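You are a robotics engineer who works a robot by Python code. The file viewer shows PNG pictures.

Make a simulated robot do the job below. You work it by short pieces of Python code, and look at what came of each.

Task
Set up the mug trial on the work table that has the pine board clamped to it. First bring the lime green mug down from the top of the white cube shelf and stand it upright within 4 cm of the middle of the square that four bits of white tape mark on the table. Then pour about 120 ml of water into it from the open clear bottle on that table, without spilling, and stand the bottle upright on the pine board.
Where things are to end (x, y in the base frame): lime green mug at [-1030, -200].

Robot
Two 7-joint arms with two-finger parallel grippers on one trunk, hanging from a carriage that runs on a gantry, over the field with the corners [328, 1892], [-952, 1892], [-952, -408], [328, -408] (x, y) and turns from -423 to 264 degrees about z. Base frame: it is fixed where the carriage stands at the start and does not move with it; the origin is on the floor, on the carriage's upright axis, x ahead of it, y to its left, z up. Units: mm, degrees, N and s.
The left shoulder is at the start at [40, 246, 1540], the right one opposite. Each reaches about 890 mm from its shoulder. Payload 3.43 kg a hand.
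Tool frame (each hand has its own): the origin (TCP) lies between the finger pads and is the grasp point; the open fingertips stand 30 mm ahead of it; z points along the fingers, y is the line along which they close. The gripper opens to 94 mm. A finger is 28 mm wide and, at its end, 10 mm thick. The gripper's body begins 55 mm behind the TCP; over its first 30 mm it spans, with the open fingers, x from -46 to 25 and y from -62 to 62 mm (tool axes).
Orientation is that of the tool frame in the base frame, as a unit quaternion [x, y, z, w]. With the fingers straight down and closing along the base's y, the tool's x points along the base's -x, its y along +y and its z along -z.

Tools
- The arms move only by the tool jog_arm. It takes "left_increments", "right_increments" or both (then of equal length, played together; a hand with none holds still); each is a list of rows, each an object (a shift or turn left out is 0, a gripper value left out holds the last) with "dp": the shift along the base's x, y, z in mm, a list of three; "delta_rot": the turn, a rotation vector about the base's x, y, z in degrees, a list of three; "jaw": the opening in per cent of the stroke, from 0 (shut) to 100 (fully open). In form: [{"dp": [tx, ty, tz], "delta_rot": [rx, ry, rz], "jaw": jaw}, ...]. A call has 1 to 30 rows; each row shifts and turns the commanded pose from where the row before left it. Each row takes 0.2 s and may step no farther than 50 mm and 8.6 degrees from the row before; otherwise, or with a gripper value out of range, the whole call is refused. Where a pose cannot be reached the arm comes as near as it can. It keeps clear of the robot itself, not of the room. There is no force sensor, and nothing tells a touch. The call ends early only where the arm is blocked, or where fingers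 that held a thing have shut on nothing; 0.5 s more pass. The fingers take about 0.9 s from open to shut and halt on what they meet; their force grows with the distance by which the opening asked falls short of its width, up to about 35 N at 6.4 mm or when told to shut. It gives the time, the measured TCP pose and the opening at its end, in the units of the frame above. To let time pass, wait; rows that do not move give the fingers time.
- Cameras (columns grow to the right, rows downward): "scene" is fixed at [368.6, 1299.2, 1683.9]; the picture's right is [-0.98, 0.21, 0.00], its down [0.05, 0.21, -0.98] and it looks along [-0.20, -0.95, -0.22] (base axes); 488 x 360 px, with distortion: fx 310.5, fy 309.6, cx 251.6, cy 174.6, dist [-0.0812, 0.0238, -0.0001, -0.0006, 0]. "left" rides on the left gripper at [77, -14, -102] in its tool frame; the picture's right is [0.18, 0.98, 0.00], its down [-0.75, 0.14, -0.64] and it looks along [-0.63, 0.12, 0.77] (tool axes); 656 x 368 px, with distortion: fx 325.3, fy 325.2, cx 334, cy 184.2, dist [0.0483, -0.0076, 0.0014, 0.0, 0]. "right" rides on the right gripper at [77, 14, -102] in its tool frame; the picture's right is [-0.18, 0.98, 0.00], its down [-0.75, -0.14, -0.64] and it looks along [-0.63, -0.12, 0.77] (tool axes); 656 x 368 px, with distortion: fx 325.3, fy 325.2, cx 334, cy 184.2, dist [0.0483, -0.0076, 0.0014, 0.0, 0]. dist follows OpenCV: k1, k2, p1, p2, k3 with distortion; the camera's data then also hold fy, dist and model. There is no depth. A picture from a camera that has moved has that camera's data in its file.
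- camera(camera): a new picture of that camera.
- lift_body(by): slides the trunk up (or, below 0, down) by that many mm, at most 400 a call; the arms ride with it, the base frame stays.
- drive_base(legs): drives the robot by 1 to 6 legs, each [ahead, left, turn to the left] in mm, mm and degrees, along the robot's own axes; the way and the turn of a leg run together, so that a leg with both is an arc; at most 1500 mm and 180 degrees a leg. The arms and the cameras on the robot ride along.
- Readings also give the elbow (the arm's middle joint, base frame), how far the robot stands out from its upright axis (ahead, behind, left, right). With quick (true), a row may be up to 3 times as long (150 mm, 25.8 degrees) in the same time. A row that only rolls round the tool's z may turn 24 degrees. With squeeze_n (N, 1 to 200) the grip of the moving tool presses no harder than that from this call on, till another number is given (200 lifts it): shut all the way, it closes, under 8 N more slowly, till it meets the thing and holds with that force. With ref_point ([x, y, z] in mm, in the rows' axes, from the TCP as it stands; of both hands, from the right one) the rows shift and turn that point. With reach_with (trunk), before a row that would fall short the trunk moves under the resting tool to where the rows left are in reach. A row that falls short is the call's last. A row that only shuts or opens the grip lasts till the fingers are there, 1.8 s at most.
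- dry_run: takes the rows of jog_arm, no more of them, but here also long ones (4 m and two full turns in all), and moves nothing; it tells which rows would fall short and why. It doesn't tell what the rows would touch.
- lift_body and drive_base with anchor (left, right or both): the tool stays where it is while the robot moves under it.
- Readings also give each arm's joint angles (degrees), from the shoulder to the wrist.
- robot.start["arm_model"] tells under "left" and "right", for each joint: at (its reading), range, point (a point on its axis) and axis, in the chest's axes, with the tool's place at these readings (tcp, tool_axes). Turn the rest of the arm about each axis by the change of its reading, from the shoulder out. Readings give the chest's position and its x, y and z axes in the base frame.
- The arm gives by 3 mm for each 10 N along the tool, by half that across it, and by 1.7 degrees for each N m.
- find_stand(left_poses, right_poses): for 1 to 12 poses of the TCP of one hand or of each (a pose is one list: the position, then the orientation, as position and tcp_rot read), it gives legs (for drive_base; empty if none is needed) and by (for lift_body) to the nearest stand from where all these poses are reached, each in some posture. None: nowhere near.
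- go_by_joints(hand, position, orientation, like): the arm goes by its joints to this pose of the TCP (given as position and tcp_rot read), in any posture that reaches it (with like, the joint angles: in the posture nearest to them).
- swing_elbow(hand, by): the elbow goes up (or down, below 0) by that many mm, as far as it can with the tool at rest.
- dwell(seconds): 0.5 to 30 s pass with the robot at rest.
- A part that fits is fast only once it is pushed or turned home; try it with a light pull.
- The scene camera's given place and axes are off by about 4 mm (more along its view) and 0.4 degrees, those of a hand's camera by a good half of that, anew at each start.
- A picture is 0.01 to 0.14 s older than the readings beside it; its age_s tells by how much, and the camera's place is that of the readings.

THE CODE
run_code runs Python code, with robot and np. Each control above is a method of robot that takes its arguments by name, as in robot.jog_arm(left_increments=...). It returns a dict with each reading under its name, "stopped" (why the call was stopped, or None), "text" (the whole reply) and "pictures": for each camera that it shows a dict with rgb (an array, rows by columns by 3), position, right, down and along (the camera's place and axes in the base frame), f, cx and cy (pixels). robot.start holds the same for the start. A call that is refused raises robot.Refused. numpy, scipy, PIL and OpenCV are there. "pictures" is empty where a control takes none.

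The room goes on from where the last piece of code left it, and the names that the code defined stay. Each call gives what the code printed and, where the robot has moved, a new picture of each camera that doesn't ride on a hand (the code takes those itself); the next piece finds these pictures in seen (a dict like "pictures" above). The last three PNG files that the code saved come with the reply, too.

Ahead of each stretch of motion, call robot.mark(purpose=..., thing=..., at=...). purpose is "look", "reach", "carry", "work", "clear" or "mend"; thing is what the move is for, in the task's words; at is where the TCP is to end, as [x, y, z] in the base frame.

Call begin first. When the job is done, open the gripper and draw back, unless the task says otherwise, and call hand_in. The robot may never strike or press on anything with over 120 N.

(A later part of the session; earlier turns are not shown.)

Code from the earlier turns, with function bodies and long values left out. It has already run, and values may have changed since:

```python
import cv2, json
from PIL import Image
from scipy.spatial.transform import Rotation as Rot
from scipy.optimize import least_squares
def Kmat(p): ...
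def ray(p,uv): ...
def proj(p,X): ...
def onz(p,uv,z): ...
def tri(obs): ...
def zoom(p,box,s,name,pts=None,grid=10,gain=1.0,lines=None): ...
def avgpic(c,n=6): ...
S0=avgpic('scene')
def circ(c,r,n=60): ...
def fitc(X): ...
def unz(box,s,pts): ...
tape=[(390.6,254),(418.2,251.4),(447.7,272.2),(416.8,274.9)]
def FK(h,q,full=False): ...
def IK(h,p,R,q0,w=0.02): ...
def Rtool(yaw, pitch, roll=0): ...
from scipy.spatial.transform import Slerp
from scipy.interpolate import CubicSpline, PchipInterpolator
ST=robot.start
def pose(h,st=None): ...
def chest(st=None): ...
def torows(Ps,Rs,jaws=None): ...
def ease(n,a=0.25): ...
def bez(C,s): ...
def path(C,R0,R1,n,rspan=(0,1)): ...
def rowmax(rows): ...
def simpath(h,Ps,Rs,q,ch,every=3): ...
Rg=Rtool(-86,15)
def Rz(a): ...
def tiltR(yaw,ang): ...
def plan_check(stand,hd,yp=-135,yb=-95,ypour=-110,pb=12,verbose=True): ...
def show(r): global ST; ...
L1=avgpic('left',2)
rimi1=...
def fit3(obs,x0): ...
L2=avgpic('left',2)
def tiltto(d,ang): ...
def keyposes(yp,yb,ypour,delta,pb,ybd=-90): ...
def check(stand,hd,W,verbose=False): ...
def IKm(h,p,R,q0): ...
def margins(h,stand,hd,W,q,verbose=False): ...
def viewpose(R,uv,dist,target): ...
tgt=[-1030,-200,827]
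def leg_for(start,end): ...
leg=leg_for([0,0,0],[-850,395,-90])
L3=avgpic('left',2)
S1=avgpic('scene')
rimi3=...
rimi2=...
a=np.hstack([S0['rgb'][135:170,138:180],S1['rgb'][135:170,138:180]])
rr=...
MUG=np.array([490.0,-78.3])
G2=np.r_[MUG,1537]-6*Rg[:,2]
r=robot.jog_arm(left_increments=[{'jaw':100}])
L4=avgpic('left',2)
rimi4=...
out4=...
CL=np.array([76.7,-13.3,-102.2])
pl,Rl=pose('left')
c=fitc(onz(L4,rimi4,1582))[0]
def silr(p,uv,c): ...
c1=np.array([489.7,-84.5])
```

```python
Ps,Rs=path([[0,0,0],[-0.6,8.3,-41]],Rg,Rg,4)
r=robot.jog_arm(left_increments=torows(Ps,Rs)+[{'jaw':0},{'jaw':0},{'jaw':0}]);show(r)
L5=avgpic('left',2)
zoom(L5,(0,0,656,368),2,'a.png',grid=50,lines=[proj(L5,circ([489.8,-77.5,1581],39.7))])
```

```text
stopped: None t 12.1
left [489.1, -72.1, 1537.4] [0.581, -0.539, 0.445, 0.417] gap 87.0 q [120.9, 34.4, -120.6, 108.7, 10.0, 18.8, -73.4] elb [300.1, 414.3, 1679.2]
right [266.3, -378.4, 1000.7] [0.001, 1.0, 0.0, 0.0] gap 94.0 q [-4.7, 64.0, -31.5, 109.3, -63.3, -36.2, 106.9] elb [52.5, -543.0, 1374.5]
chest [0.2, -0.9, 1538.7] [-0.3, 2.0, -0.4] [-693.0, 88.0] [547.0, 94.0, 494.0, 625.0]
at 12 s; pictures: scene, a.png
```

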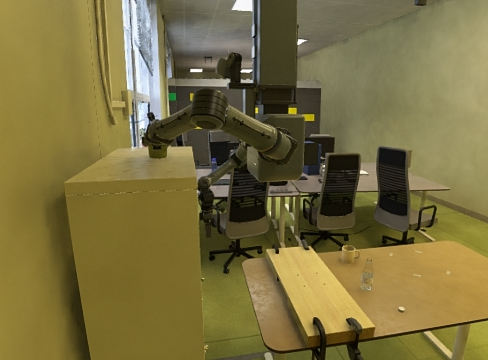

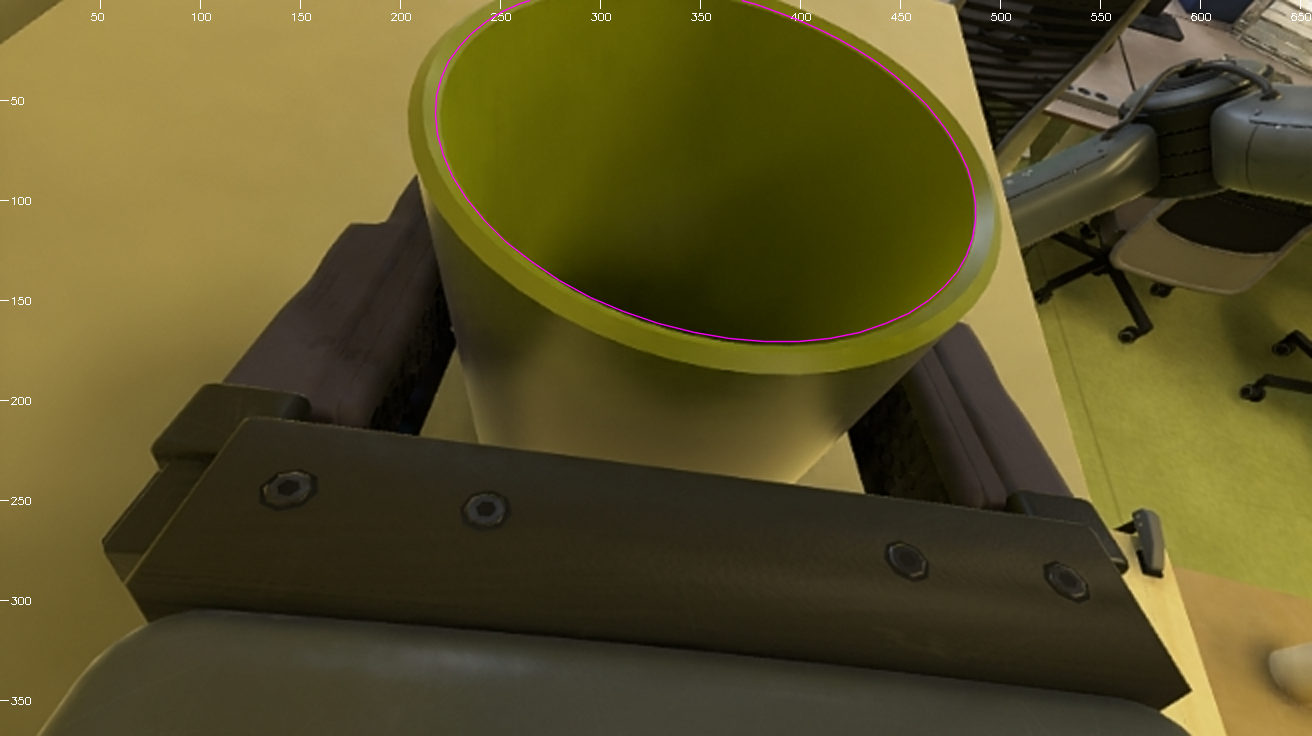

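```python
robot.mark(purpose='carry',thing='lime green mug',at=[-1027,-196,784])
r=robot.jog_arm(left_increments=[{'dp':[0,0,3],'jaw':0},{'dp':[0,0,6],'jaw':0},{'dp':[0,0,3],'jaw':0}]);show(r)
L6=avgpic('left',2)
zoom(L6,(0,0,656,368),2,'a.png',grid=50,lines=[proj(L5,circ([489.8,-77.5,1581],39.7))])
S2=avgpic('scene');zoom(S2,(125,95,205,175),11,'b.png',gain=1.3)
```

```text
stopped: None t 13.1
left [487.1, -71.7, 1550.2] [0.581, -0.539, 0.446, 0.416] gap 87.0 q [122.7, 34.1, -121.1, 108.5, 10.4, 19.3, -71.8] elb [300.0, 414.1, 1684.6]
right [266.1, -378.4, 1000.8] [0.001, 1.0, 0.0, 0.0] gap 94.0 q [-4.7, 64.0, -31.4, 109.4, -63.3, -36.1, 106.9] elb [52.5, -543.0, 1374.5]
chest [0.1, -0.9, 1538.5] [-0.3, 2.0, -0.4] [-693.0, 88.0] [547.0, 94.0, 492.0, 626.0]
at 13 s; pictures: scene, a.png, b.png
```

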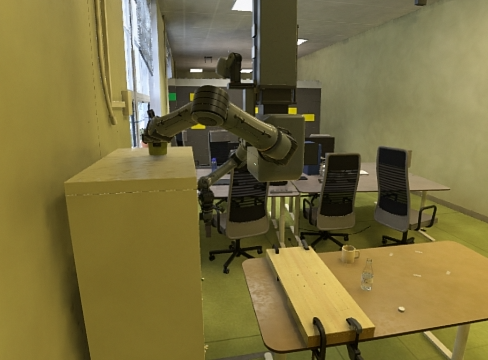

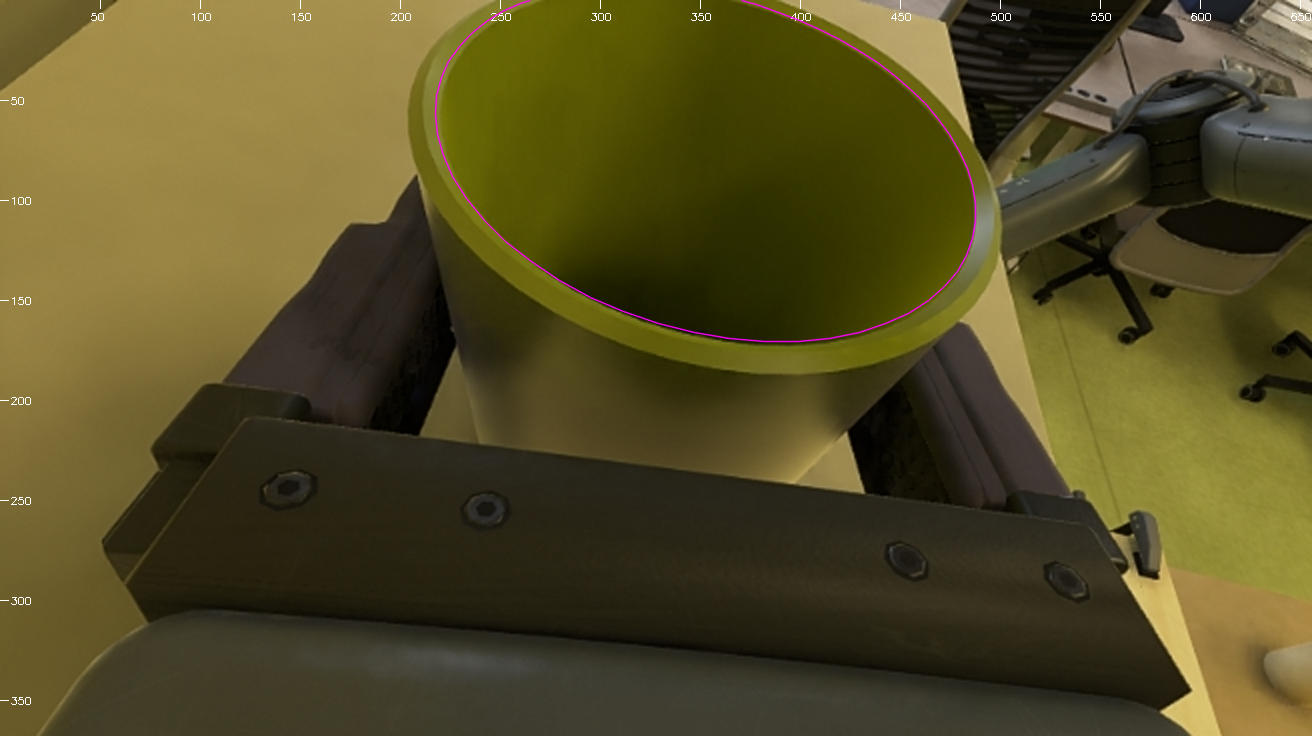

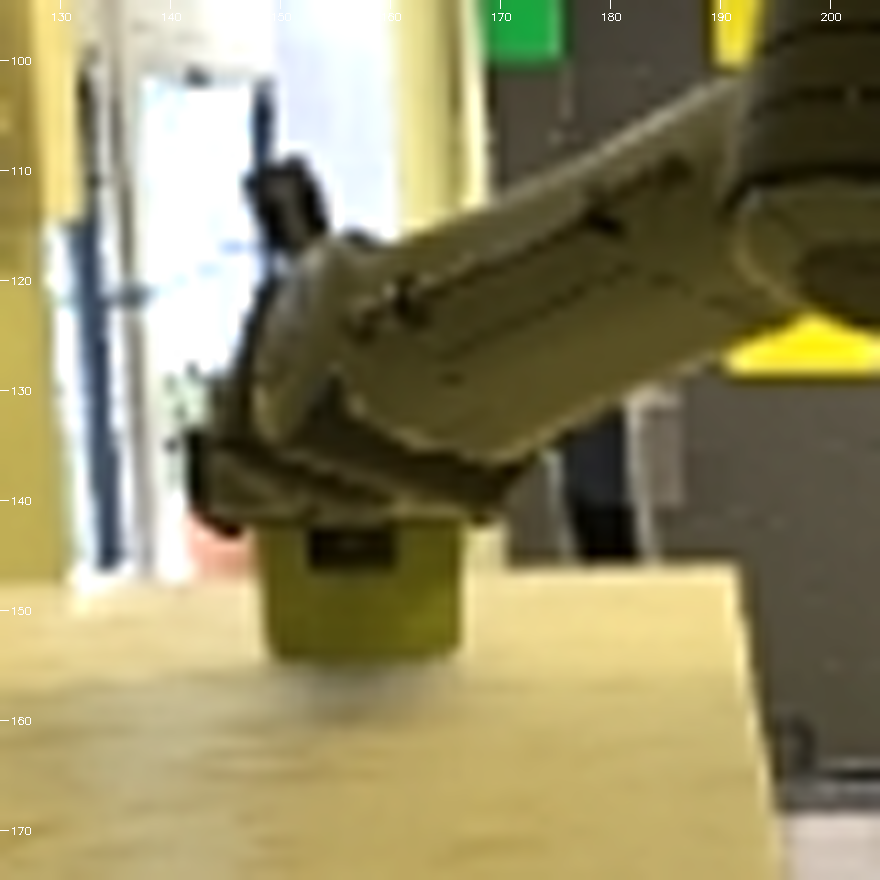

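```python
def J(rows,j=0):
    for x in rows: x['jaw']=j
    return rows
def held_same(ref):
    p=avgpic('left',2);a=p['rgb'][100:200,260:450].astype(float).sum(2);b=ref['rgb'][100:200,260:450].astype(float).sum(2)
    return np.corrcoef(a.ravel(),b.ravel())[0,1],p
r=robot.jog_arm(left_increments=J([{'dp':[0,0,8]},{'dp':[0,0,16]},{'dp':[0,0,9]}]));show(r)
cc,L7=held_same(L6);print(cc)
if cc>0.98 and abs(r['left_finger_gap']-87)<0.6:
    r=robot.drive_base(legs=[leg]);show(r)
    cc,L7=held_same(L6);print(cc)
    R1=avgpic('right',3);zoom(R1,(0,0,656,368),2,'b.png',grid=50)
zoom(L7,(0,0,656,368),2,'a.png',grid=50,lines=[proj(L5,circ([489.8,-77.5,1581],39.7))])
```

```text
stopped: None t 14.0
left [487.3, -71.9, 1582.1] [0.581, -0.539, 0.446, 0.416] gap 87.0 q [125.1, 34.5, -118.7, 107.5, 8.4, 21.2, -68.6] elb [288.4, 415.8, 1696.9]
right [266.1, -378.4, 1000.7] [0.001, 1.0, 0.0, 0.0] gap 94.0 q [-4.7, 64.0, -31.4, 109.3, -63.3, -36.1, 106.9] elb [52.5, -543.0, 1374.5]
chest [0.1, -0.9, 1538.5] [-0.3, 2.0, -0.4] [-693.0, 88.0] [546.0, 94.0, 493.0, 625.0]
0.9971234077781306
stopped: None t 19.4
left [-925.1, -86.0, 1581.9] [-0.026, 0.792, -0.019, -0.609] gap 87.0 q [125.1, 34.5, -118.7, 107.4, 8.5, 21.2, -68.7] elb [-434.7, 106.9, 1694.9]
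right [-1229.5, 137.1, 1000.4] [0.71, 0.705, 0.0, 0.0] gap 94.0 q [-4.8, 64.1, -31.4, 109.4, -63.2, -36.1, 106.9] elb [-1395.0, 352.3, 1373.7]
chest [-848.5, 400.9, 1539.6] [-847.2, 401.5, -90.4] [-692.0, 89.0] [547.0, 94.0, 493.0, 626.0]
0.811520354153526
at 19 s; pictures: scene, b.png, a.png
```

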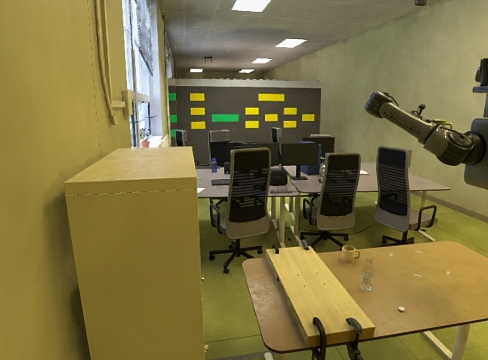

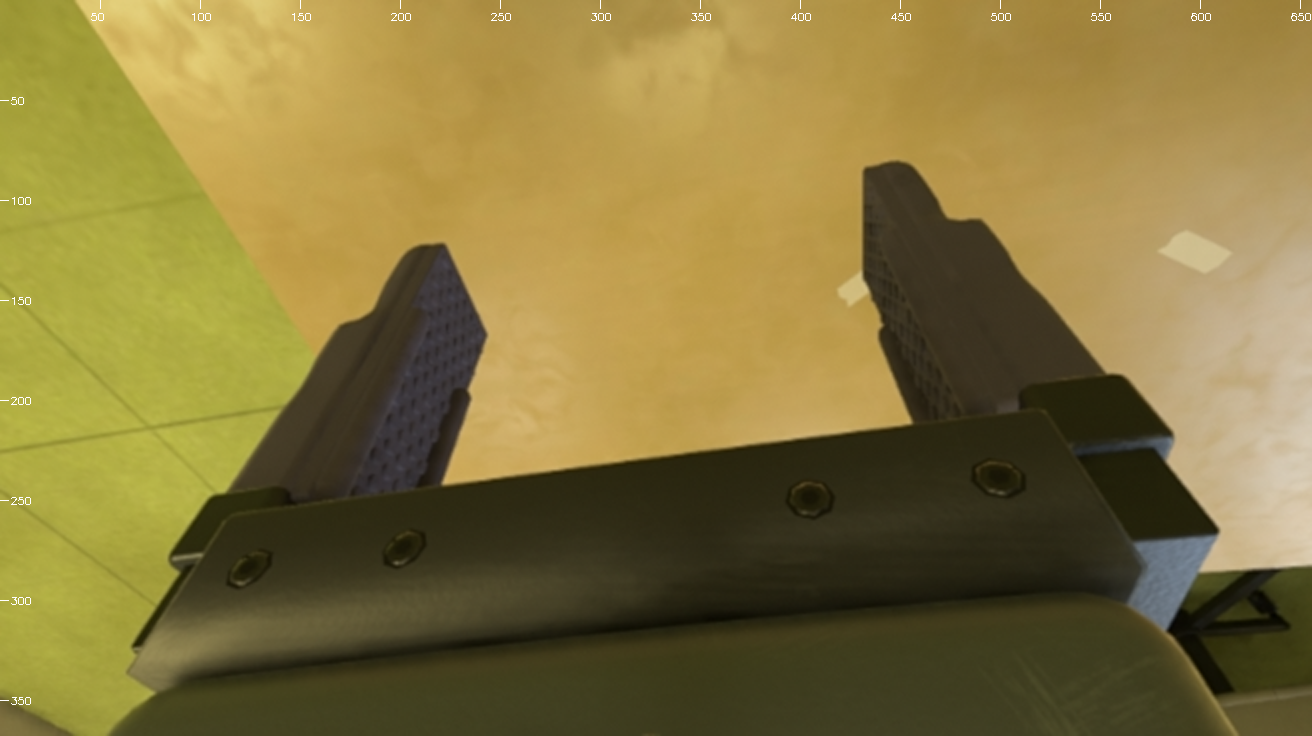

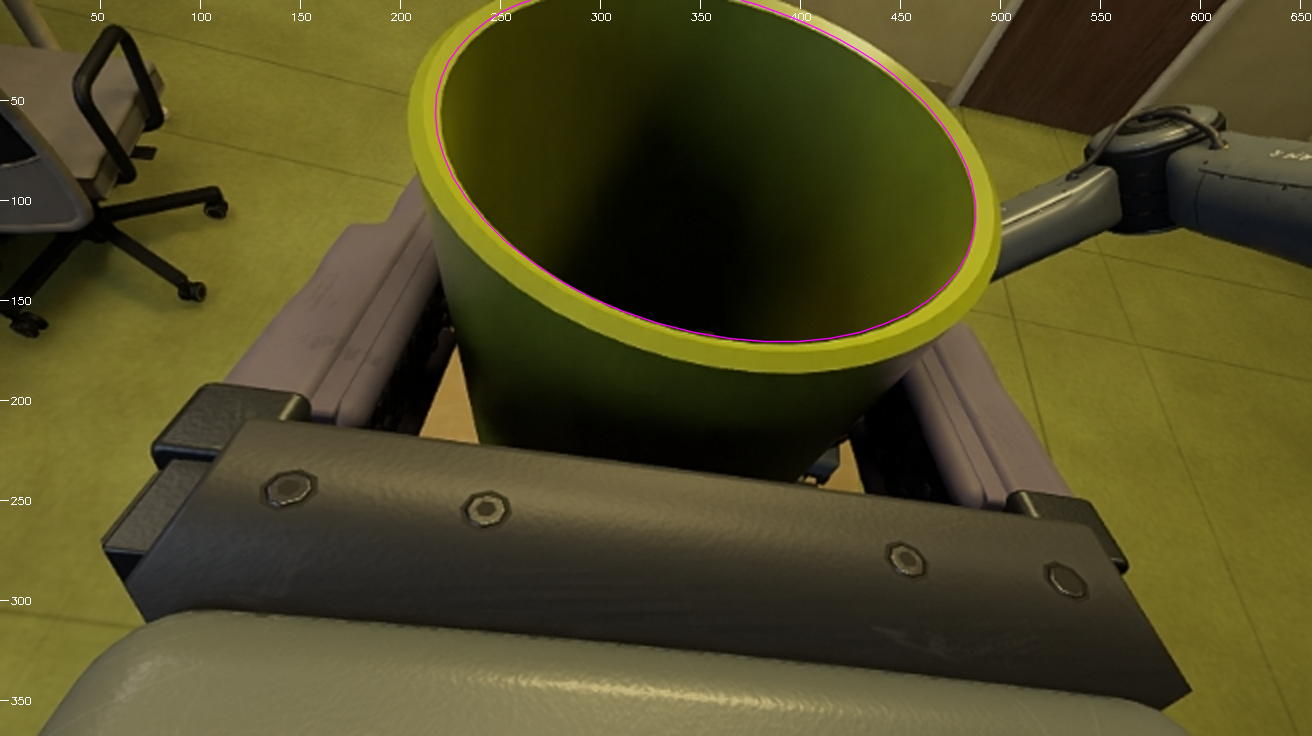

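```python
print(tri([(R1,(597.3,125.5)),(S0,tape[3])]))
print(tri([(R1,(427.5,142.5)),(S0,tape[2])]))
pr,Rr=pose('right');pl,Rl=pose('left')
Rv=Rtool(178,91);pv,cam,ang=viewpose(Rv,(325,115),320,tgt);print(pv,cam,ang)
print(robot.dry_run(right_increments=torows([pr,pr+[0,0,400],pv+[0,0,400]],[Rr,Rr,Rv]))['text'])
print(robot.dry_run(right_increments=torows([pr,pv+[0,0,400]],[Rr,Rv]))['text'])
print(robot.dry_run(right_increments=torows([pr,pv,pv+[0,0,400]],[Rr,Rv,Rv]))['text'])
print(Rot.from_matrix(Rl@Rg.T).as_rotvec(degrees=True))
```

```text
(array([-919.15,  -70.16,  716.26]), [array([0.08, 0.11]), array([0.  , 0.05])])
(array([-1133.87,   -57.36,   710.33]), [array([-0.07, -0.14]), array([-0.04, -0.  ])])
[-1101.24  -175.61  1006.3 ] [-1179.47  -158.87  1106.94] [164.62  61.02]
right hand would fall short: row 1, 2 (row 1: joint 3, 5 at its end (1 is at the shoulder); short by 159.0 mm and 0.0 degrees; another posture of the arm reaches the last pose; with reach_with the robot looks for a place from which the rows are in reach)
every row is in reach
every row is in reach
[ -0.03   0.16 -90.31]
at 19 s; pictures: scene
```

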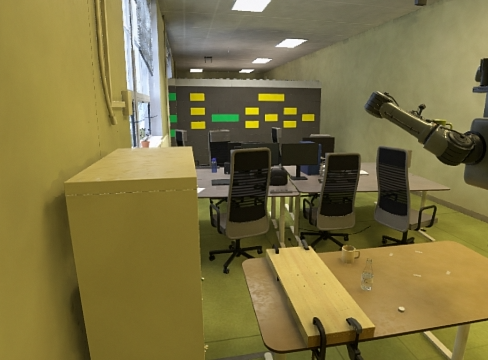

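```python
Rp=Rtool(-130,15)
stage=np.array([-900,-140,1280.])
Pl,Rls=path([pl,stage],Rl,Rp,16)
Pr,Rrs=path([pr,[-1190,-60,1005],pv],Rr,Rv,16)
lr=J(torows(Pl,Rls));rr_=torows(Pr,Rrs);print(rowmax(lr),rowmax(rr_))
t=robot.dry_run(left_increments=lr,right_increments=rr_)['text'];print(t)
assert t.startswith('every')
robot.mark(purpose='carry',thing='lime green mug',at=[-1026,-196,783])
r=robot.jog_arm(left_increments=lr,right_increments=rr_);show(r)
R2=avgpic('right',3);zoom(R2,(0,0,656,368),2,'b.png',grid=50)
L7=avgpic('left',2);zoom(L7,(0,0,656,368),2,'a.png',grid=50,lines=[proj(L5,circ([489.8,-77.5,1581],39.7))])
```

```text
(np.float64(25.643065447710537), np.float64(3.85907848463763)) (np.float64(31.151974978063095), np.float64(7.367450157019103))
every row is in reach
stopped: None t 23.1
left [-899.3, -140.2, 1279.8] [-0.337, 0.72, -0.256, -0.55] gap 87.0 q [86.0, 27.7, -124.3, 109.5, 26.0, -40.8, -96.5] elb [-470.8, 47.8, 1499.3]
right [-1102.3, -175.9, 1006.5] [0.019, 1.0, 0.002, 0.008] gap 94.0 q [56.3, 19.4, -65.3, 37.4, -69.9, -26.4, 7.7] elb [-1183.8, 82.8, 1369.4]
chest [-848.6, 400.9, 1539.2] [-847.2, 401.5, -90.4] [-692.0, 89.0] [641.0, 94.0, 458.0, 407.0]
at 23 s; pictures: scene, b.png, a.png
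```

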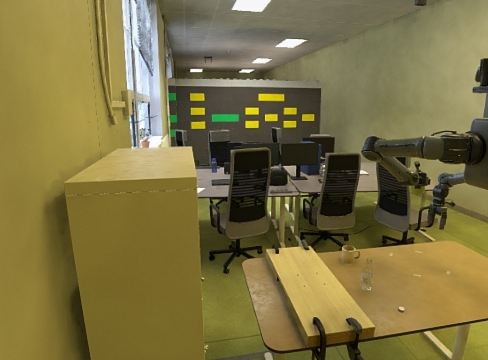

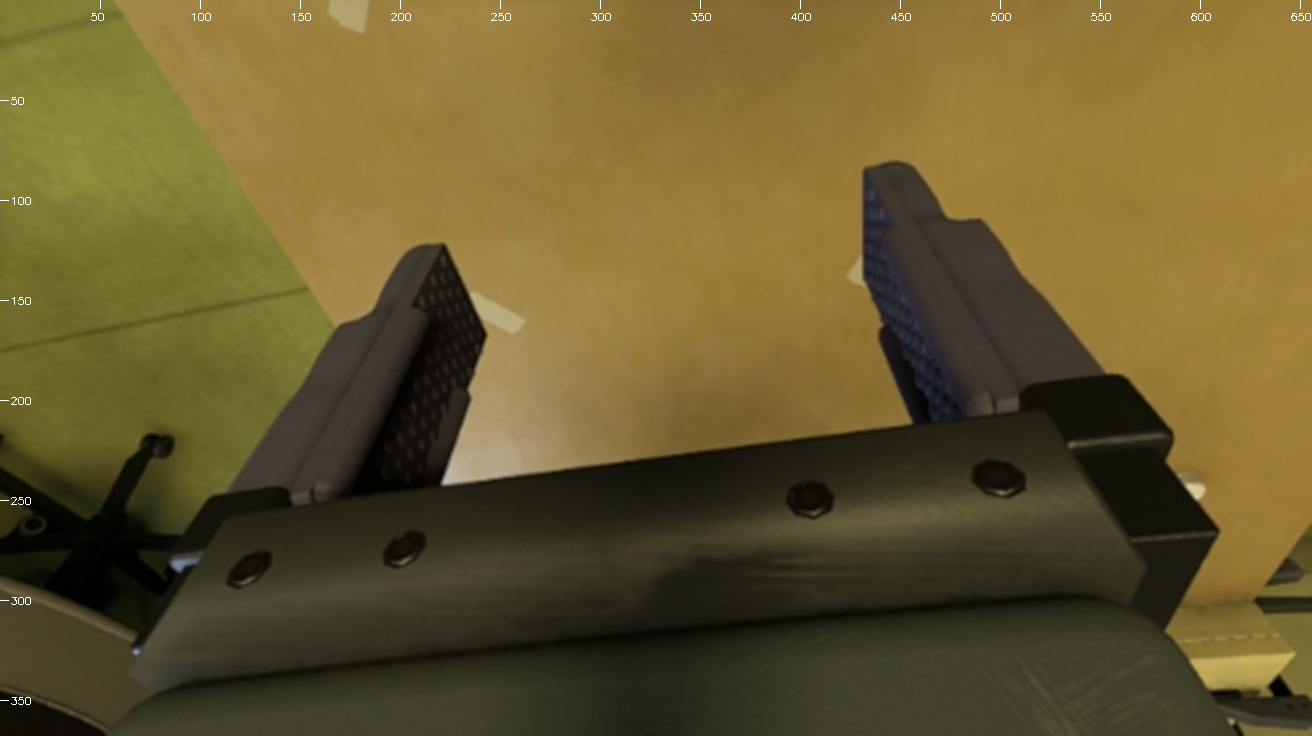

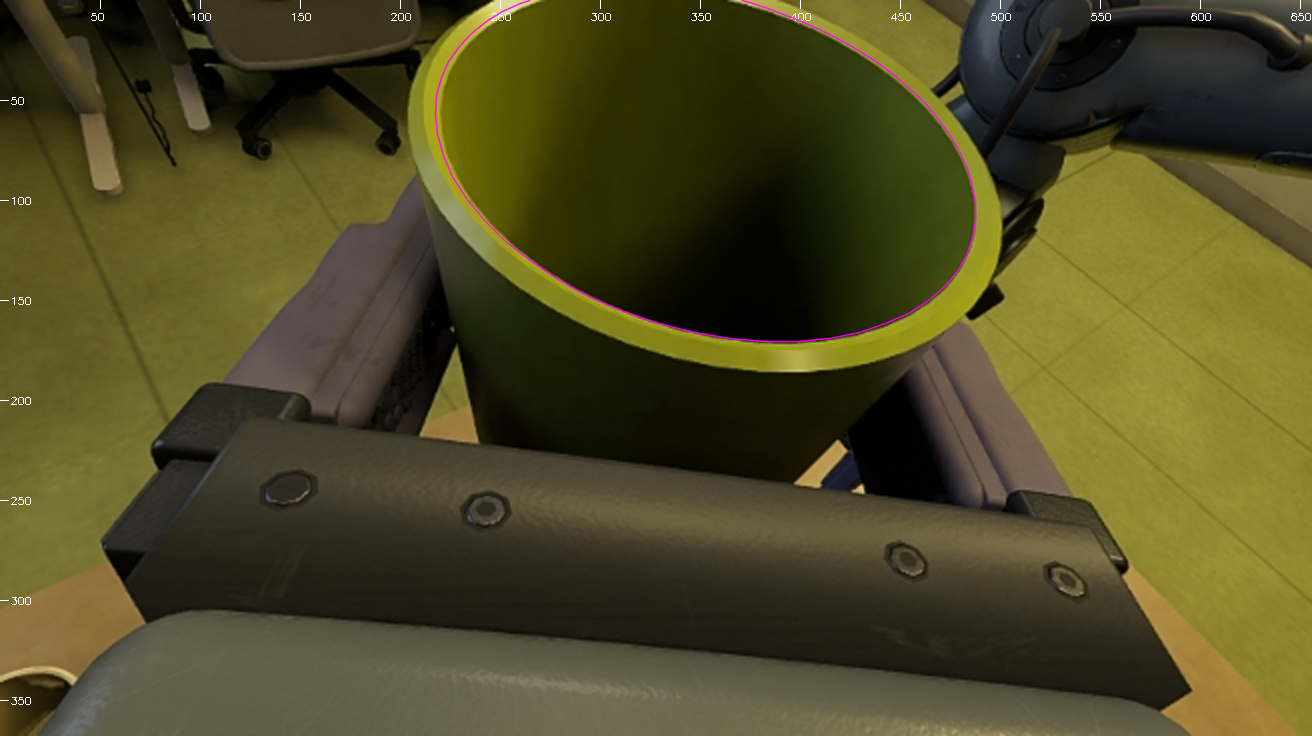

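```python
r=robot.lift_body(by=-400,anchor='right');show(r)
R3=avgpic('right',3);zoom(R3,(0,0,656,368),2,'b.png',grid=50,pts=proj(R3,[[-1030,-200,716]]))
L8=avgpic('left',2);zoom(L8,(0,0,656,368),2,'a.png',grid=50,lines=[proj(L5,circ([489.8,-77.5,1581],39.7))])
print(tri([(R2,(246,154.5)),(S0,tape[0])]))
print(onz(S0,tape,716),onz(S0,tape,716).mean(0))
```

```text
stopped: None t 29.4
left [-900.4, -139.1, 880.7] [-0.337, 0.72, -0.256, -0.55] gap 87.0 q [86.0, 27.3, -124.8, 109.3, 26.5, -40.8, -96.4] elb [-474.7, 48.6, 1100.1]
right [-1101.1, -176.0, 1006.8] [0.019, 1.0, 0.001, 0.008] gap 94.0 q [118.6, 28.9, -117.2, 75.8, -83.6, 27.8, 44.3] elb [-1240.3, 86.5, 1276.3]
chest [-849.7, 400.6, 1141.5] [-847.2, 401.5, -90.4] [-292.0, 489.0] [641.0, 94.0, 456.0, 469.0]
(array([-935.13, -344.12,  715.82]), [array([-0.05,  0.07]), array([0.  , 0.04])])
[[ -934.93  -344.     716.  ]
 [-1145.92  -330.52   716.  ]
 [-1124.97   -49.09   716.  ]
 [ -919.59   -70.75   716.  ]] [-1031.35  -198.59   716.  ]
at 29 s; pictures: scene, b.png, a.png
```

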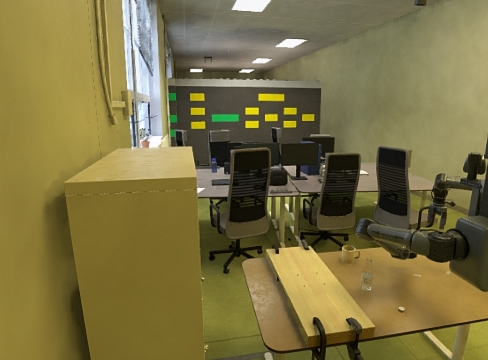

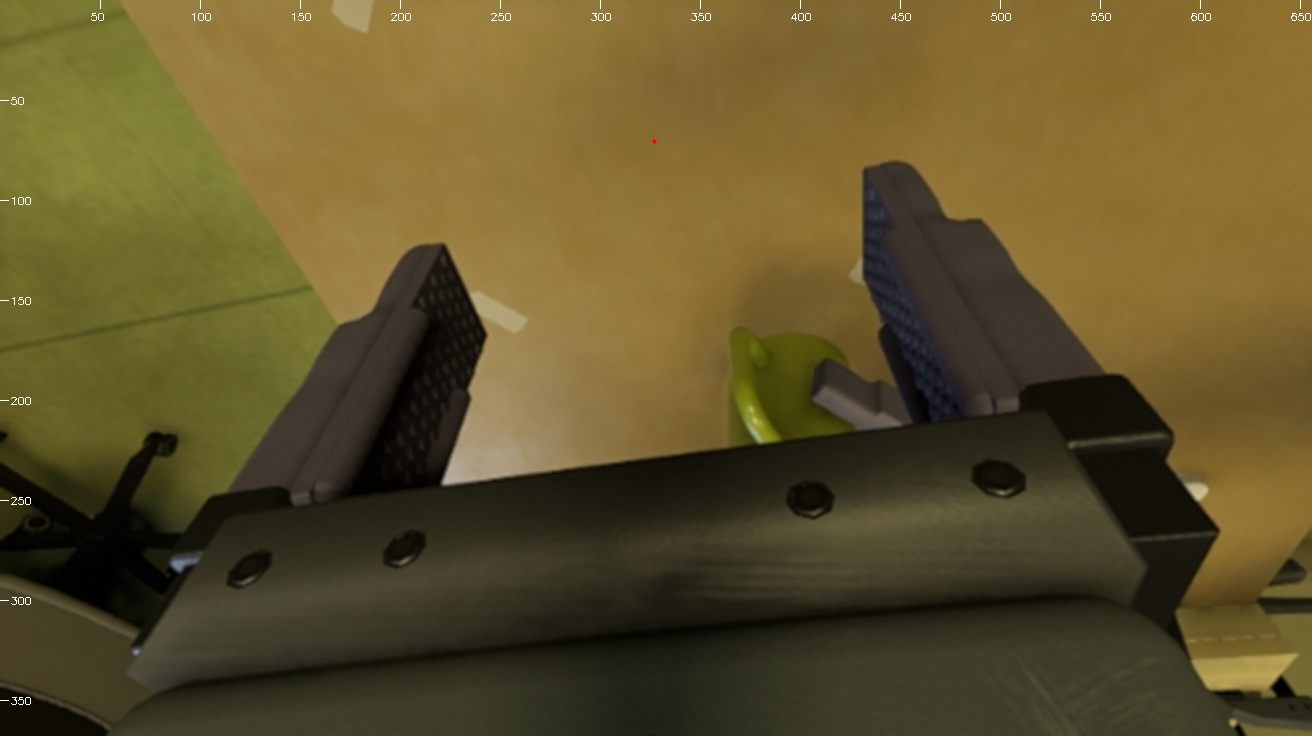

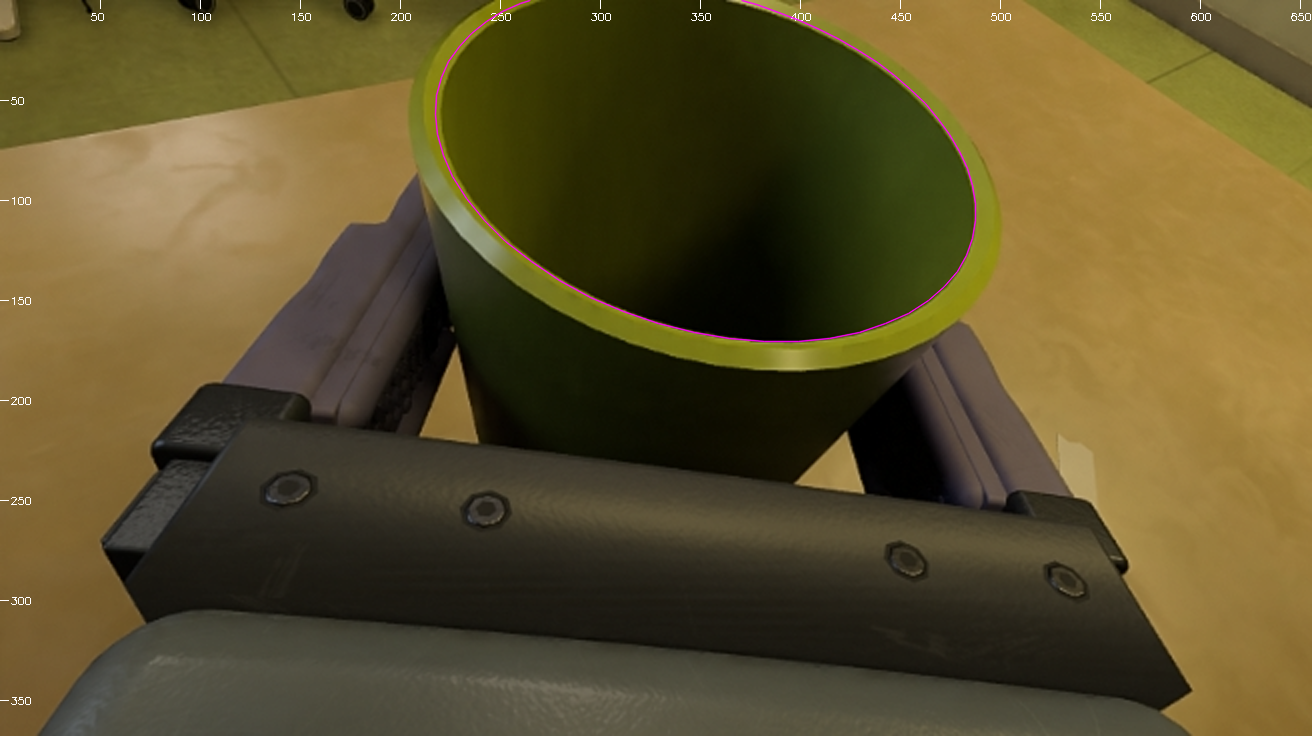

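```python
print(onz(L8,[(528.5,217),(546,226)],716),onz(R1,[(418,145),(424,153)],716))
pl,Rl=pose('left');pl=np.array([-900.2,-139.7,880.5])
PL=np.array([-1030.5,-199.5,783])-5*Rp[:,2]*[1,1,0]
Ps,Rs=path([pl,[-985,-178,835],PL+[0,0,45],PL+[0,0,22],PL],Rp,Rp,13)
rows=J(torows(Ps,Rs));print(robot.dry_run(left_increments=rows)['text'])
r=robot.jog_arm(left_increments=rows);show(r)
R4=avgpic('right',3);zoom(R4,(230,20,450,200),5,'b.png',grid=20,lines=[proj(R4,circ([-1030.5,-199.5,827],39.7)),proj(R4,circ([-1030.5,-199.5,717],38.3))])
L9=avgpic('left',2);zoom(L9,(0,0,656,368),2,'a.png',grid=50,lines=[proj(L5,circ([489.8,-77.5,1581],39.7))])
```

```text
[[-1144.53   -69.4    716.  ]
 [-1152.2    -52.49   716.  ]] [[-1147.94   -55.33   716.  ]
 [-1139.97   -70.67   716.  ]]
every row is in reach
stopped: None t 32.2
left [-1027.1, -197.0, 791.7] [-0.336, 0.715, -0.258, -0.556] gap 87.0 q [72.5, 2.7, -121.3, 73.0, 23.3, -33.9, -89.6] elb [-617.1, 37.8, 1020.9]
right [-1101.0, -175.9, 1007.9] [0.018, 1.0, 0.001, 0.01] gap 94.0 q [118.7, 28.8, -117.2, 75.9, -83.7, 27.9, 44.3] elb [-1237.8, 84.5, 1276.5]
chest [-848.0, 401.9, 1139.6] [-847.2, 401.5, -90.4] [-292.0, 489.0] [658.0, 94.0, 319.0, 468.0]
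at 32 s; pictures: scene, b.png, a.png
```

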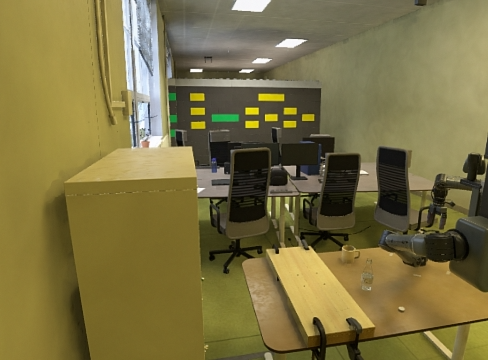

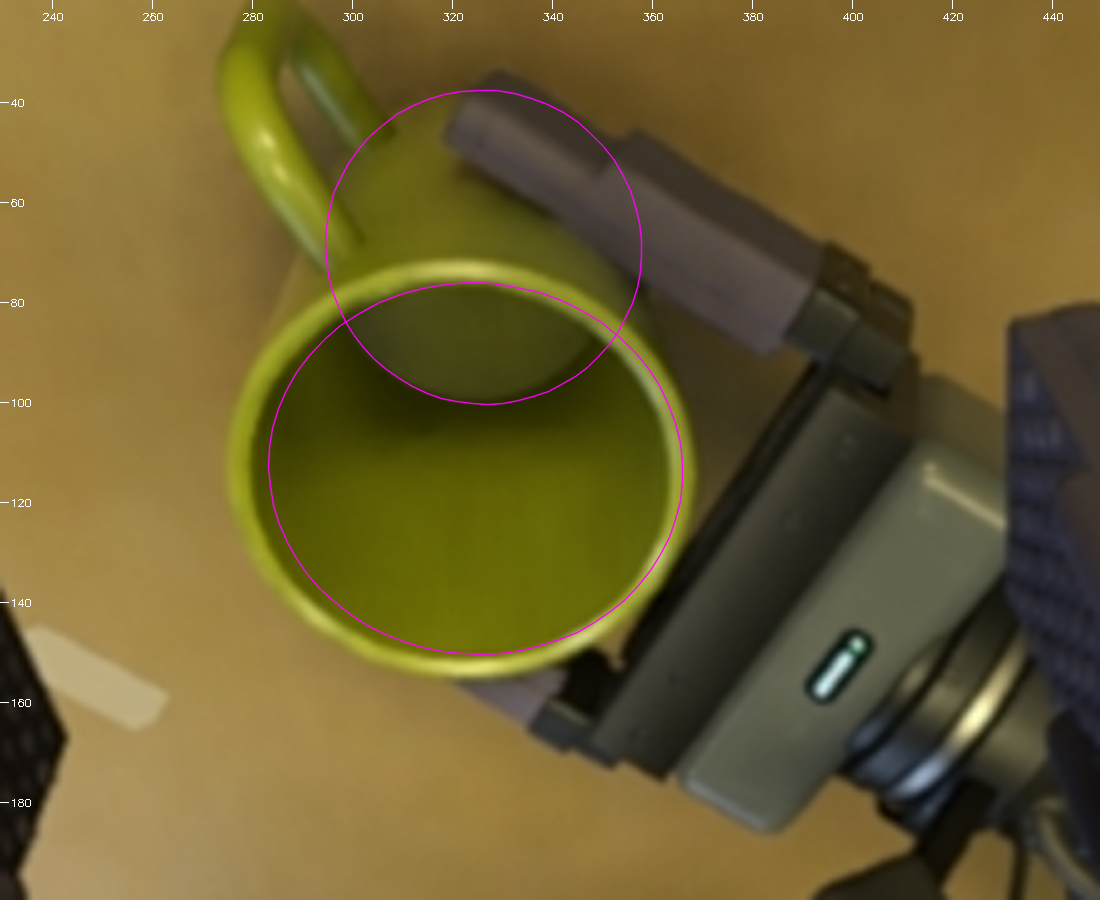

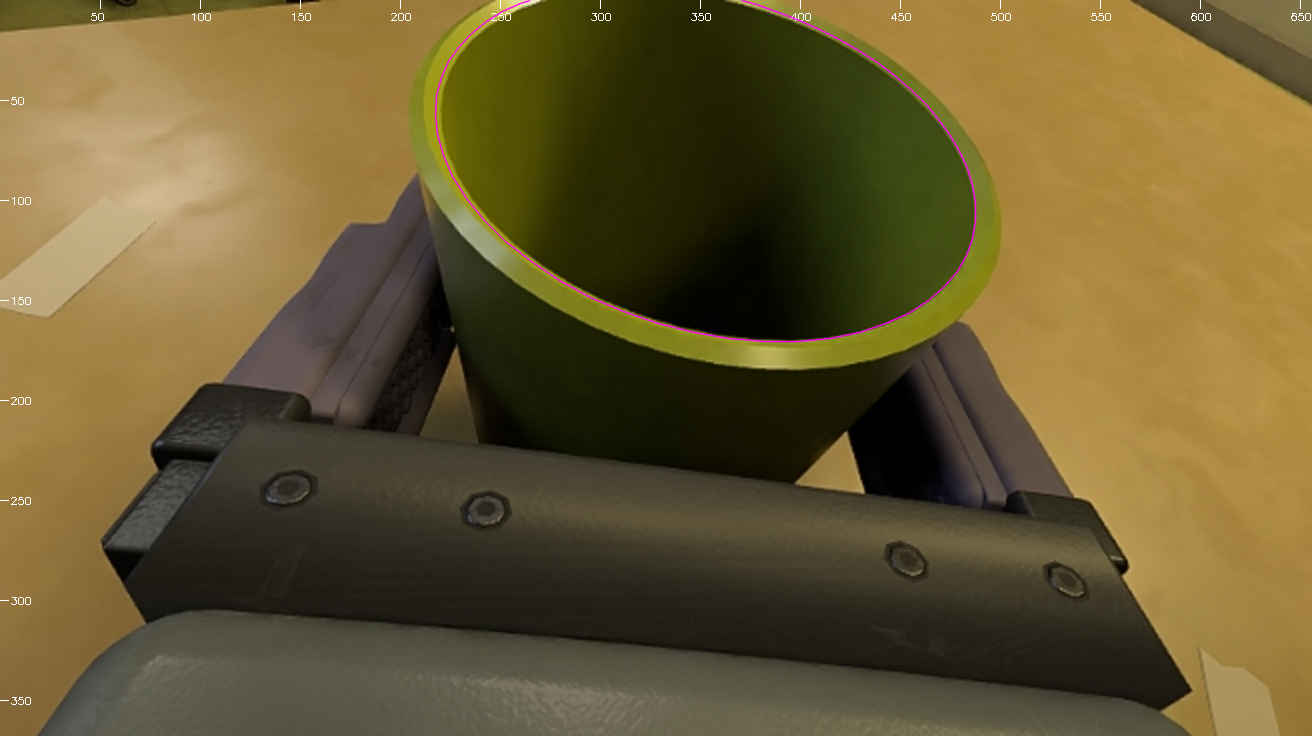

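```python
robot.mark(purpose='clear',thing='lime green mug',at=[-950,-105,822])
r=robot.jog_arm(left_increments=[{'dp':[0,0,7],'jaw':0}]);show(r)
if r['left_position'][2]<793.5:
    r=robot.jog_arm(left_increments=[{'jaw':100}]);show(r)
R5=avgpic('right',4);zoom(R5,(230,20,450,200),5,'b.png',grid=20)
L10=avgpic('left',2);zoom(L10,(0,0,656,368),2,'a.png',grid=50,lines=[proj(L5,circ([489.8,-77.5,1581],39.7))])
```

```text
stopped: None t 32.7
left [-1027.4, -197.2, 791.8] [-0.335, 0.717, -0.257, -0.555] gap 87.0 q [72.7, 2.8, -121.1, 73.3, 22.7, -34.1, -89.5] elb [-616.3, 38.8, 1023.9]
right [-1101.9, -176.6, 1007.1] [0.018, 1.0, 0.001, 0.01] gap 94.0 q [118.8, 28.8, -117.2, 75.8, -83.8, 27.9, 44.3] elb [-1240.2, 80.8, 1276.7]
chest [-849.5, 400.0, 1138.3] [-847.3, 401.4, -90.4] [-292.0, 489.0] [658.0, 94.0, 319.0, 469.0]
stopped: None t 33.5
left [-1026.7, -197.1, 789.2] [-0.333, 0.719, -0.259, -0.552] gap 94.2 q [72.6, 2.6, -121.2, 72.8, 22.5, -34.0, -89.7] elb [-616.7, 38.3, 1021.1]
right [-1101.8, -176.5, 1007.6] [0.018, 1.0, 0.001, 0.01] gap 94.0 q [118.8, 28.8, -117.2, 75.8, -83.8, 28.0, 44.2] elb [-1238.5, 86.0, 1276.4]
chest [-849.6, 400.0, 1138.5] [-847.2, 401.4, -90.4] [-292.0, 489.0] [660.0, 94.0, 318.0, 469.0]
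at 34 s; pictures: scene, b.png, a.png
```

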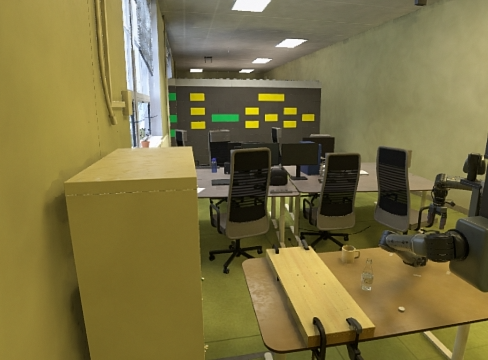

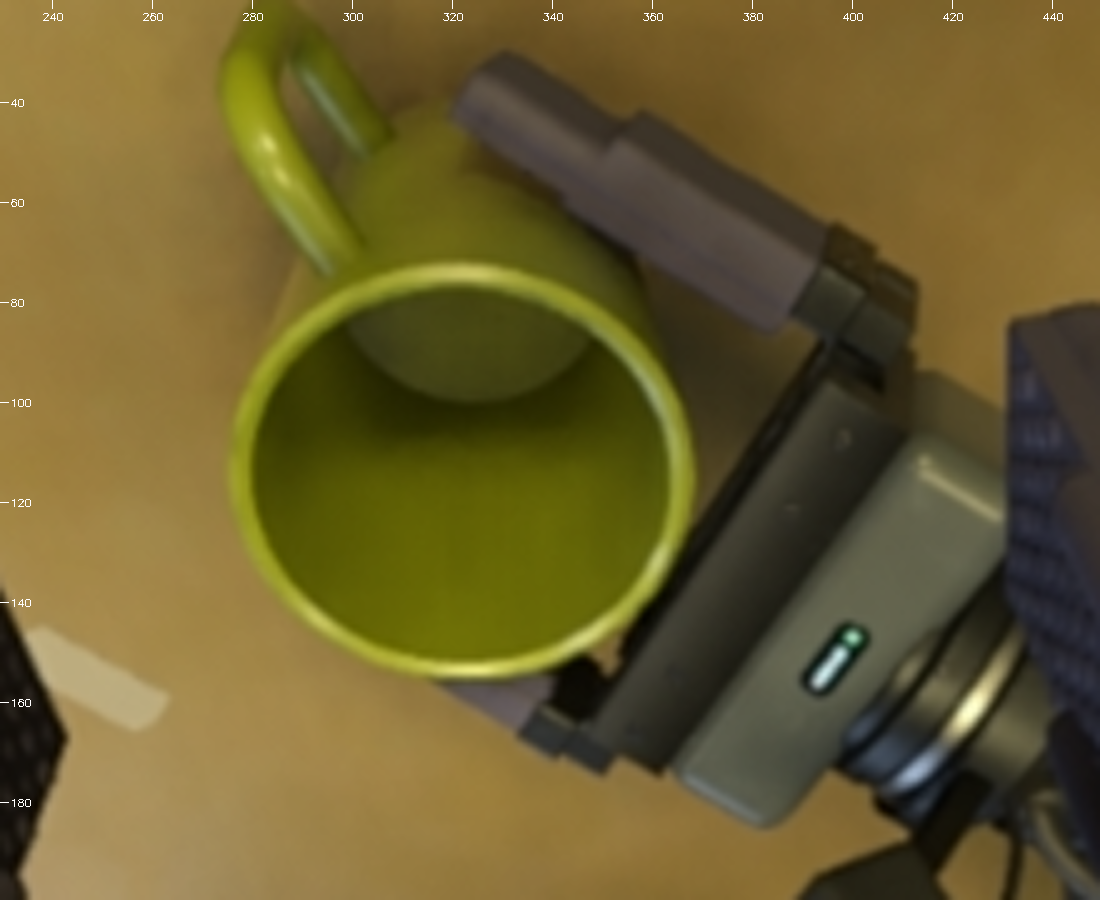

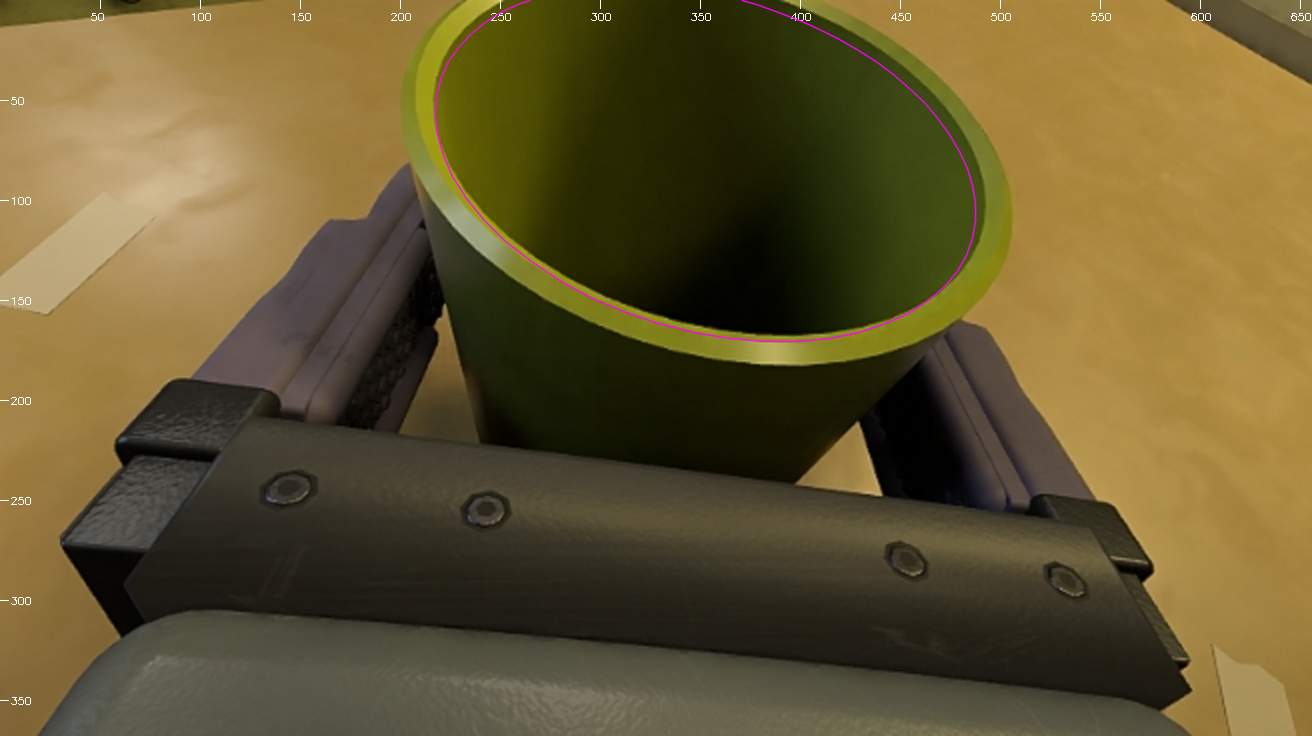

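```python
ZT=724.5
print('clamps',onz(S0,[(313,317),(351,319),(358,324)],800))
BOT=np.array([-556.,-29.])
pl=np.array([-1027.1,-196.8,789.8])
def spl(W,n,a=0.2):
    W=np.array(W,float);d=np.r_[0,np.cumsum(np.linalg.norm(np.diff(W,axis=0),axis=1))];d/=d[-1]
    s=np.clip(ease(n,a),0,1);return CubicSpline(d,W,bc_type='natural')(s),s
def slerp(Rl,ts,s): return Slerp(ts,Rot.from_matrix(Rl))(np.clip(s,ts[0],ts[-1])).as_matrix()
for yb in [-100,-108,-115]:
    Rpre=Rtool(yb,0);Rb=Rtool(yb,10)
    preB=np.r_[BOT,872]-112*Rpre[:,2]
    zt=Rp[:,2]
    Ps,s=spl([pl,pl-40*zt,pl-80*zt,[-850,-25,845],[-670,58,866],preB],24)
    Rs=slerp([Rp,Rpre],[0.13,1],s)
    rows=torows(Ps,Rs)
    Ps2,Rs2=path([preB,np.r_[BOT,790]],Rpre,Rb,5)
    print(yb,rowmax(rows),robot.dry_run(left_increments=rows+torows(Ps2,Rs2))['text'])
    q=simpath('left',np.r_[Ps,Ps2],np.r_[Rs,Rs2],ST['left_joint angles'],chest(),4)
```

```text
clamps [[-126.31  236.13  800.  ]
 [-279.25  286.38  800.  ]
 [-291.8   322.26  800.  ]]
-100 (np.float64(30.861128987522992), np.float64(2.0024751667442517)) every row is in reach
0 [-1027.  -197.   790.] q [  73.    3. -121.   73.   22.  -34.  -90.] e0.0 elb [-616.   39. 1022.] w5 [-836.  -36.  856.]
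4 [-995. -159.  803.] q [  75.    9. -124.   87.   28.  -40.  -94.] e0.0 elb [-578.   34. 1037.] w5 [-801.   -6.  865.]
8 [-914.  -74.  831.] q [  77.   17. -135.  110.   59.  -52. -119.] e0.0 elb [-528.   41. 1042.] w5 [-735.   92.  853.]
12 [-816.   -3.  851.] q [  56.   33. -127.  127.   84.  -38. -160.] e0.0 elb [-440.  121.  957.] w5 [-684.  216.  844.]
16 [-704.   48.  863.] q [  38.   54. -120.  139.   84.  -17. -167.] e0.0 elb [-346.  232.  955.] w5 [-609.  296.  865.]
20 [-587.   74.  870.] q [  30.   74. -119.  140.   84.   -1. -154.] e0.0 elb [-286.  307. 1026.] w5 [-526.  335.  875.]
24 [-537.   81.  872.] q [  21.   81. -110.  138.   84.    3. -146.] e0.0 elb [-274.  336. 1058.] w5 [-492.  346.  875.]
28 [-549.   12.  820.] q [  28.   75. -105.  128.   72.  -13. -139.] e0.0 elb [-285.  306. 1030.] w5 [-492.  272.  837.]
30 [-556.  -29.  790.] q [  32.   71. -102.  121.   65.  -19. -134.] e0.0 elb [-295.  285. 1015.] w5 [-492.  227.  819.]
-108 (np.float64(31.69636323099171), np.float64(1.5902404788668048)) every row is in reach
0 [-1027.  -197.   790.] q [  73.    3. -121.   73.   22.  -34.  -90.] e0.0 elb [-616.   39. 1022.] w5 [-836.  -36.  856.]
4 [-995. -158.  803.] q [  76.    9. -124.   87.   28.  -40.  -94.] e0.0 elb [-577.   34. 1037.] w5 [-801.   -5.  865.]
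8 [-911.  -72.  832.] q [  77.   18. -135.  111.   58.  -50. -119.] e0.0 elb [-520.   42. 1043.] w5 [-727.   92.  855.]
12 [-809.    1.  852.] q [  63.   34. -135.  128.   84.  -37. -154.] e0.0 elb [-437.  103.  987.] w5 [-661.  210.  848.]
16 [-695.   51.  864.] q [  54.   56. -137.  139.   84.  -14. -159.] e0.0 elb [-335.  204.  998.] w5 [-575.  289.  870.]
20 [-574.   73.  870.] q [  57.   79. -145.  138.   79.    3. -144.] e0.0 elb [-275.  300. 1073.] w5 [-484.  325.  881.]
24 [-521.   78.  872.] q [  59.   88. -145.  134.   76.    8. -136.] e0.0 elb [-266.  342. 1100.] w5 [-446.  334.  880.]
28 [-543.   10.  820.] q [  62.   76. -140.  125.   72.   -7. -130.] e0.0 elb [-281.  276. 1069.] w5 [-454.  261.  843.]
30 [-556.  -29.  790.] q [  63.   70. -137.  119.   67.  -15. -125.] e0.0 elb [-294.  243. 1056.] w5 [-459.  217.  825.]
-115 (np.float64(32.414686853057894), np.float64(1.2675785635198162)) every row is in reach
0 [-1027.  -197.   790.] q [  73.    3. -121.   73.   22.  -34.  -90.] e0.0 elb [-616.   39. 1022.] w5 [-836.  -36.  856.]
4 [-994. -157.  804.] q [  76.    9. -124.   87.   28.  -40.  -94.] e0.0 elb [-577.   34. 1037.] w5 [-800.   -4.  865.]
8 [-908.  -70.  832.] q [  77.   20. -135.  111.   57.  -49. -118.] e0.0 elb [-513.   43. 1045.] w5 [-721.   92.  857.]
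12 [-804.    4.  852.] q [  69.   33. -142.  129.   84.  -36. -149.] e0.0 elb [-436.   90. 1012.] w5 [-643.  204.  852.]
16 [-687.   54.  865.] q [  63.   59. -147.  139.   80.  -11. -152.] e0.0 elb [-323.  199. 1030.] w5 [-547.  281.  875.]
20 [-562.   71.  871.] q [  65.   88. -147.  136.   66.    9. -137.] e0.0 elb [-266.  338. 1102.] w5 [-451.  313.  887.]
24 [-509.   73.  872.] q [  66.   96. -144.  131.   63.   16. -129.] e0.0 elb [-265.  380. 1122.] w5 [-412.  320.  886.]
28 [-539.    8.  820.] q [  67.   80. -141.  123.   62.    1. -126.] e0.0 elb [-273.  295. 1086.] w5 [-427.  250.  850.]
30 [-556.  -29.  790.] q [  67.   73. -139.  117.   60.   -7. -122.] e0.0 elb [-287.  253. 1070.] w5 [-437.  207.  832.]
at 34 s; pictures: scene
```

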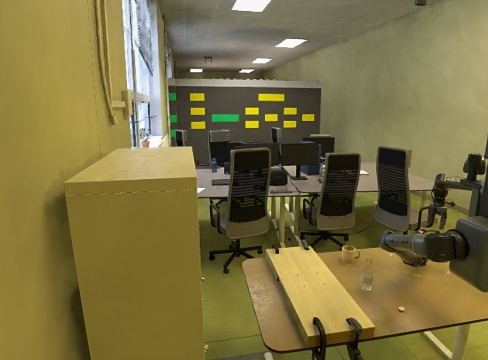

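```python
yb=-108;Rpre=Rtool(yb,0);Rb=Rtool(yb,10)
preB=np.r_[BOT,874]-116*Rpre[:,2]
Ps,s=spl([pl,pl-40*zt,pl-80*zt,[-850,-35,843],[-670,58,866],preB],22)
Rs=slerp([Rp,Rpre],[0.13,1],s)
rows=torows(Ps,Rs);t=robot.dry_run(left_increments=rows)['text'];print(t);assert t.startswith('every')
robot.mark(purpose='reach',thing='open clear bottle',at=[-556,-29,790])
r=robot.jog_arm(left_increments=rows);show(r)
B1=avgpic('left',6);zoom(B1,(0,0,656,368),2,'a.png',grid=50)
R6=avgpic('right',8);zoom(R6,(250,20,400,170),7,'b.png',grid=10,gain=1.3)
```

```text
every row is in reach
stopped: None t 38.3
left [-520.4, 81.4, 874.1] [-0.414, 0.573, -0.416, -0.572] gap 94.2 q [29.6, 89.0, -115.7, 134.7, 75.0, 9.2, -136.2] elb [-263.0, 349.0, 1103.7]
right [-1102.0, -176.5, 1007.5] [0.018, 1.0, 0.001, 0.01] gap 94.0 q [118.8, 28.8, -117.2, 75.8, -83.8, 27.9, 44.3] elb [-1238.5, 86.0, 1276.4]
chest [-849.8, 401.3, 1139.5] [-847.2, 401.5, -90.4] [-292.0, 489.0] [641.0, 94.0, 655.0, 469.0]
at 38 s; pictures: scene, a.png, b.png
```

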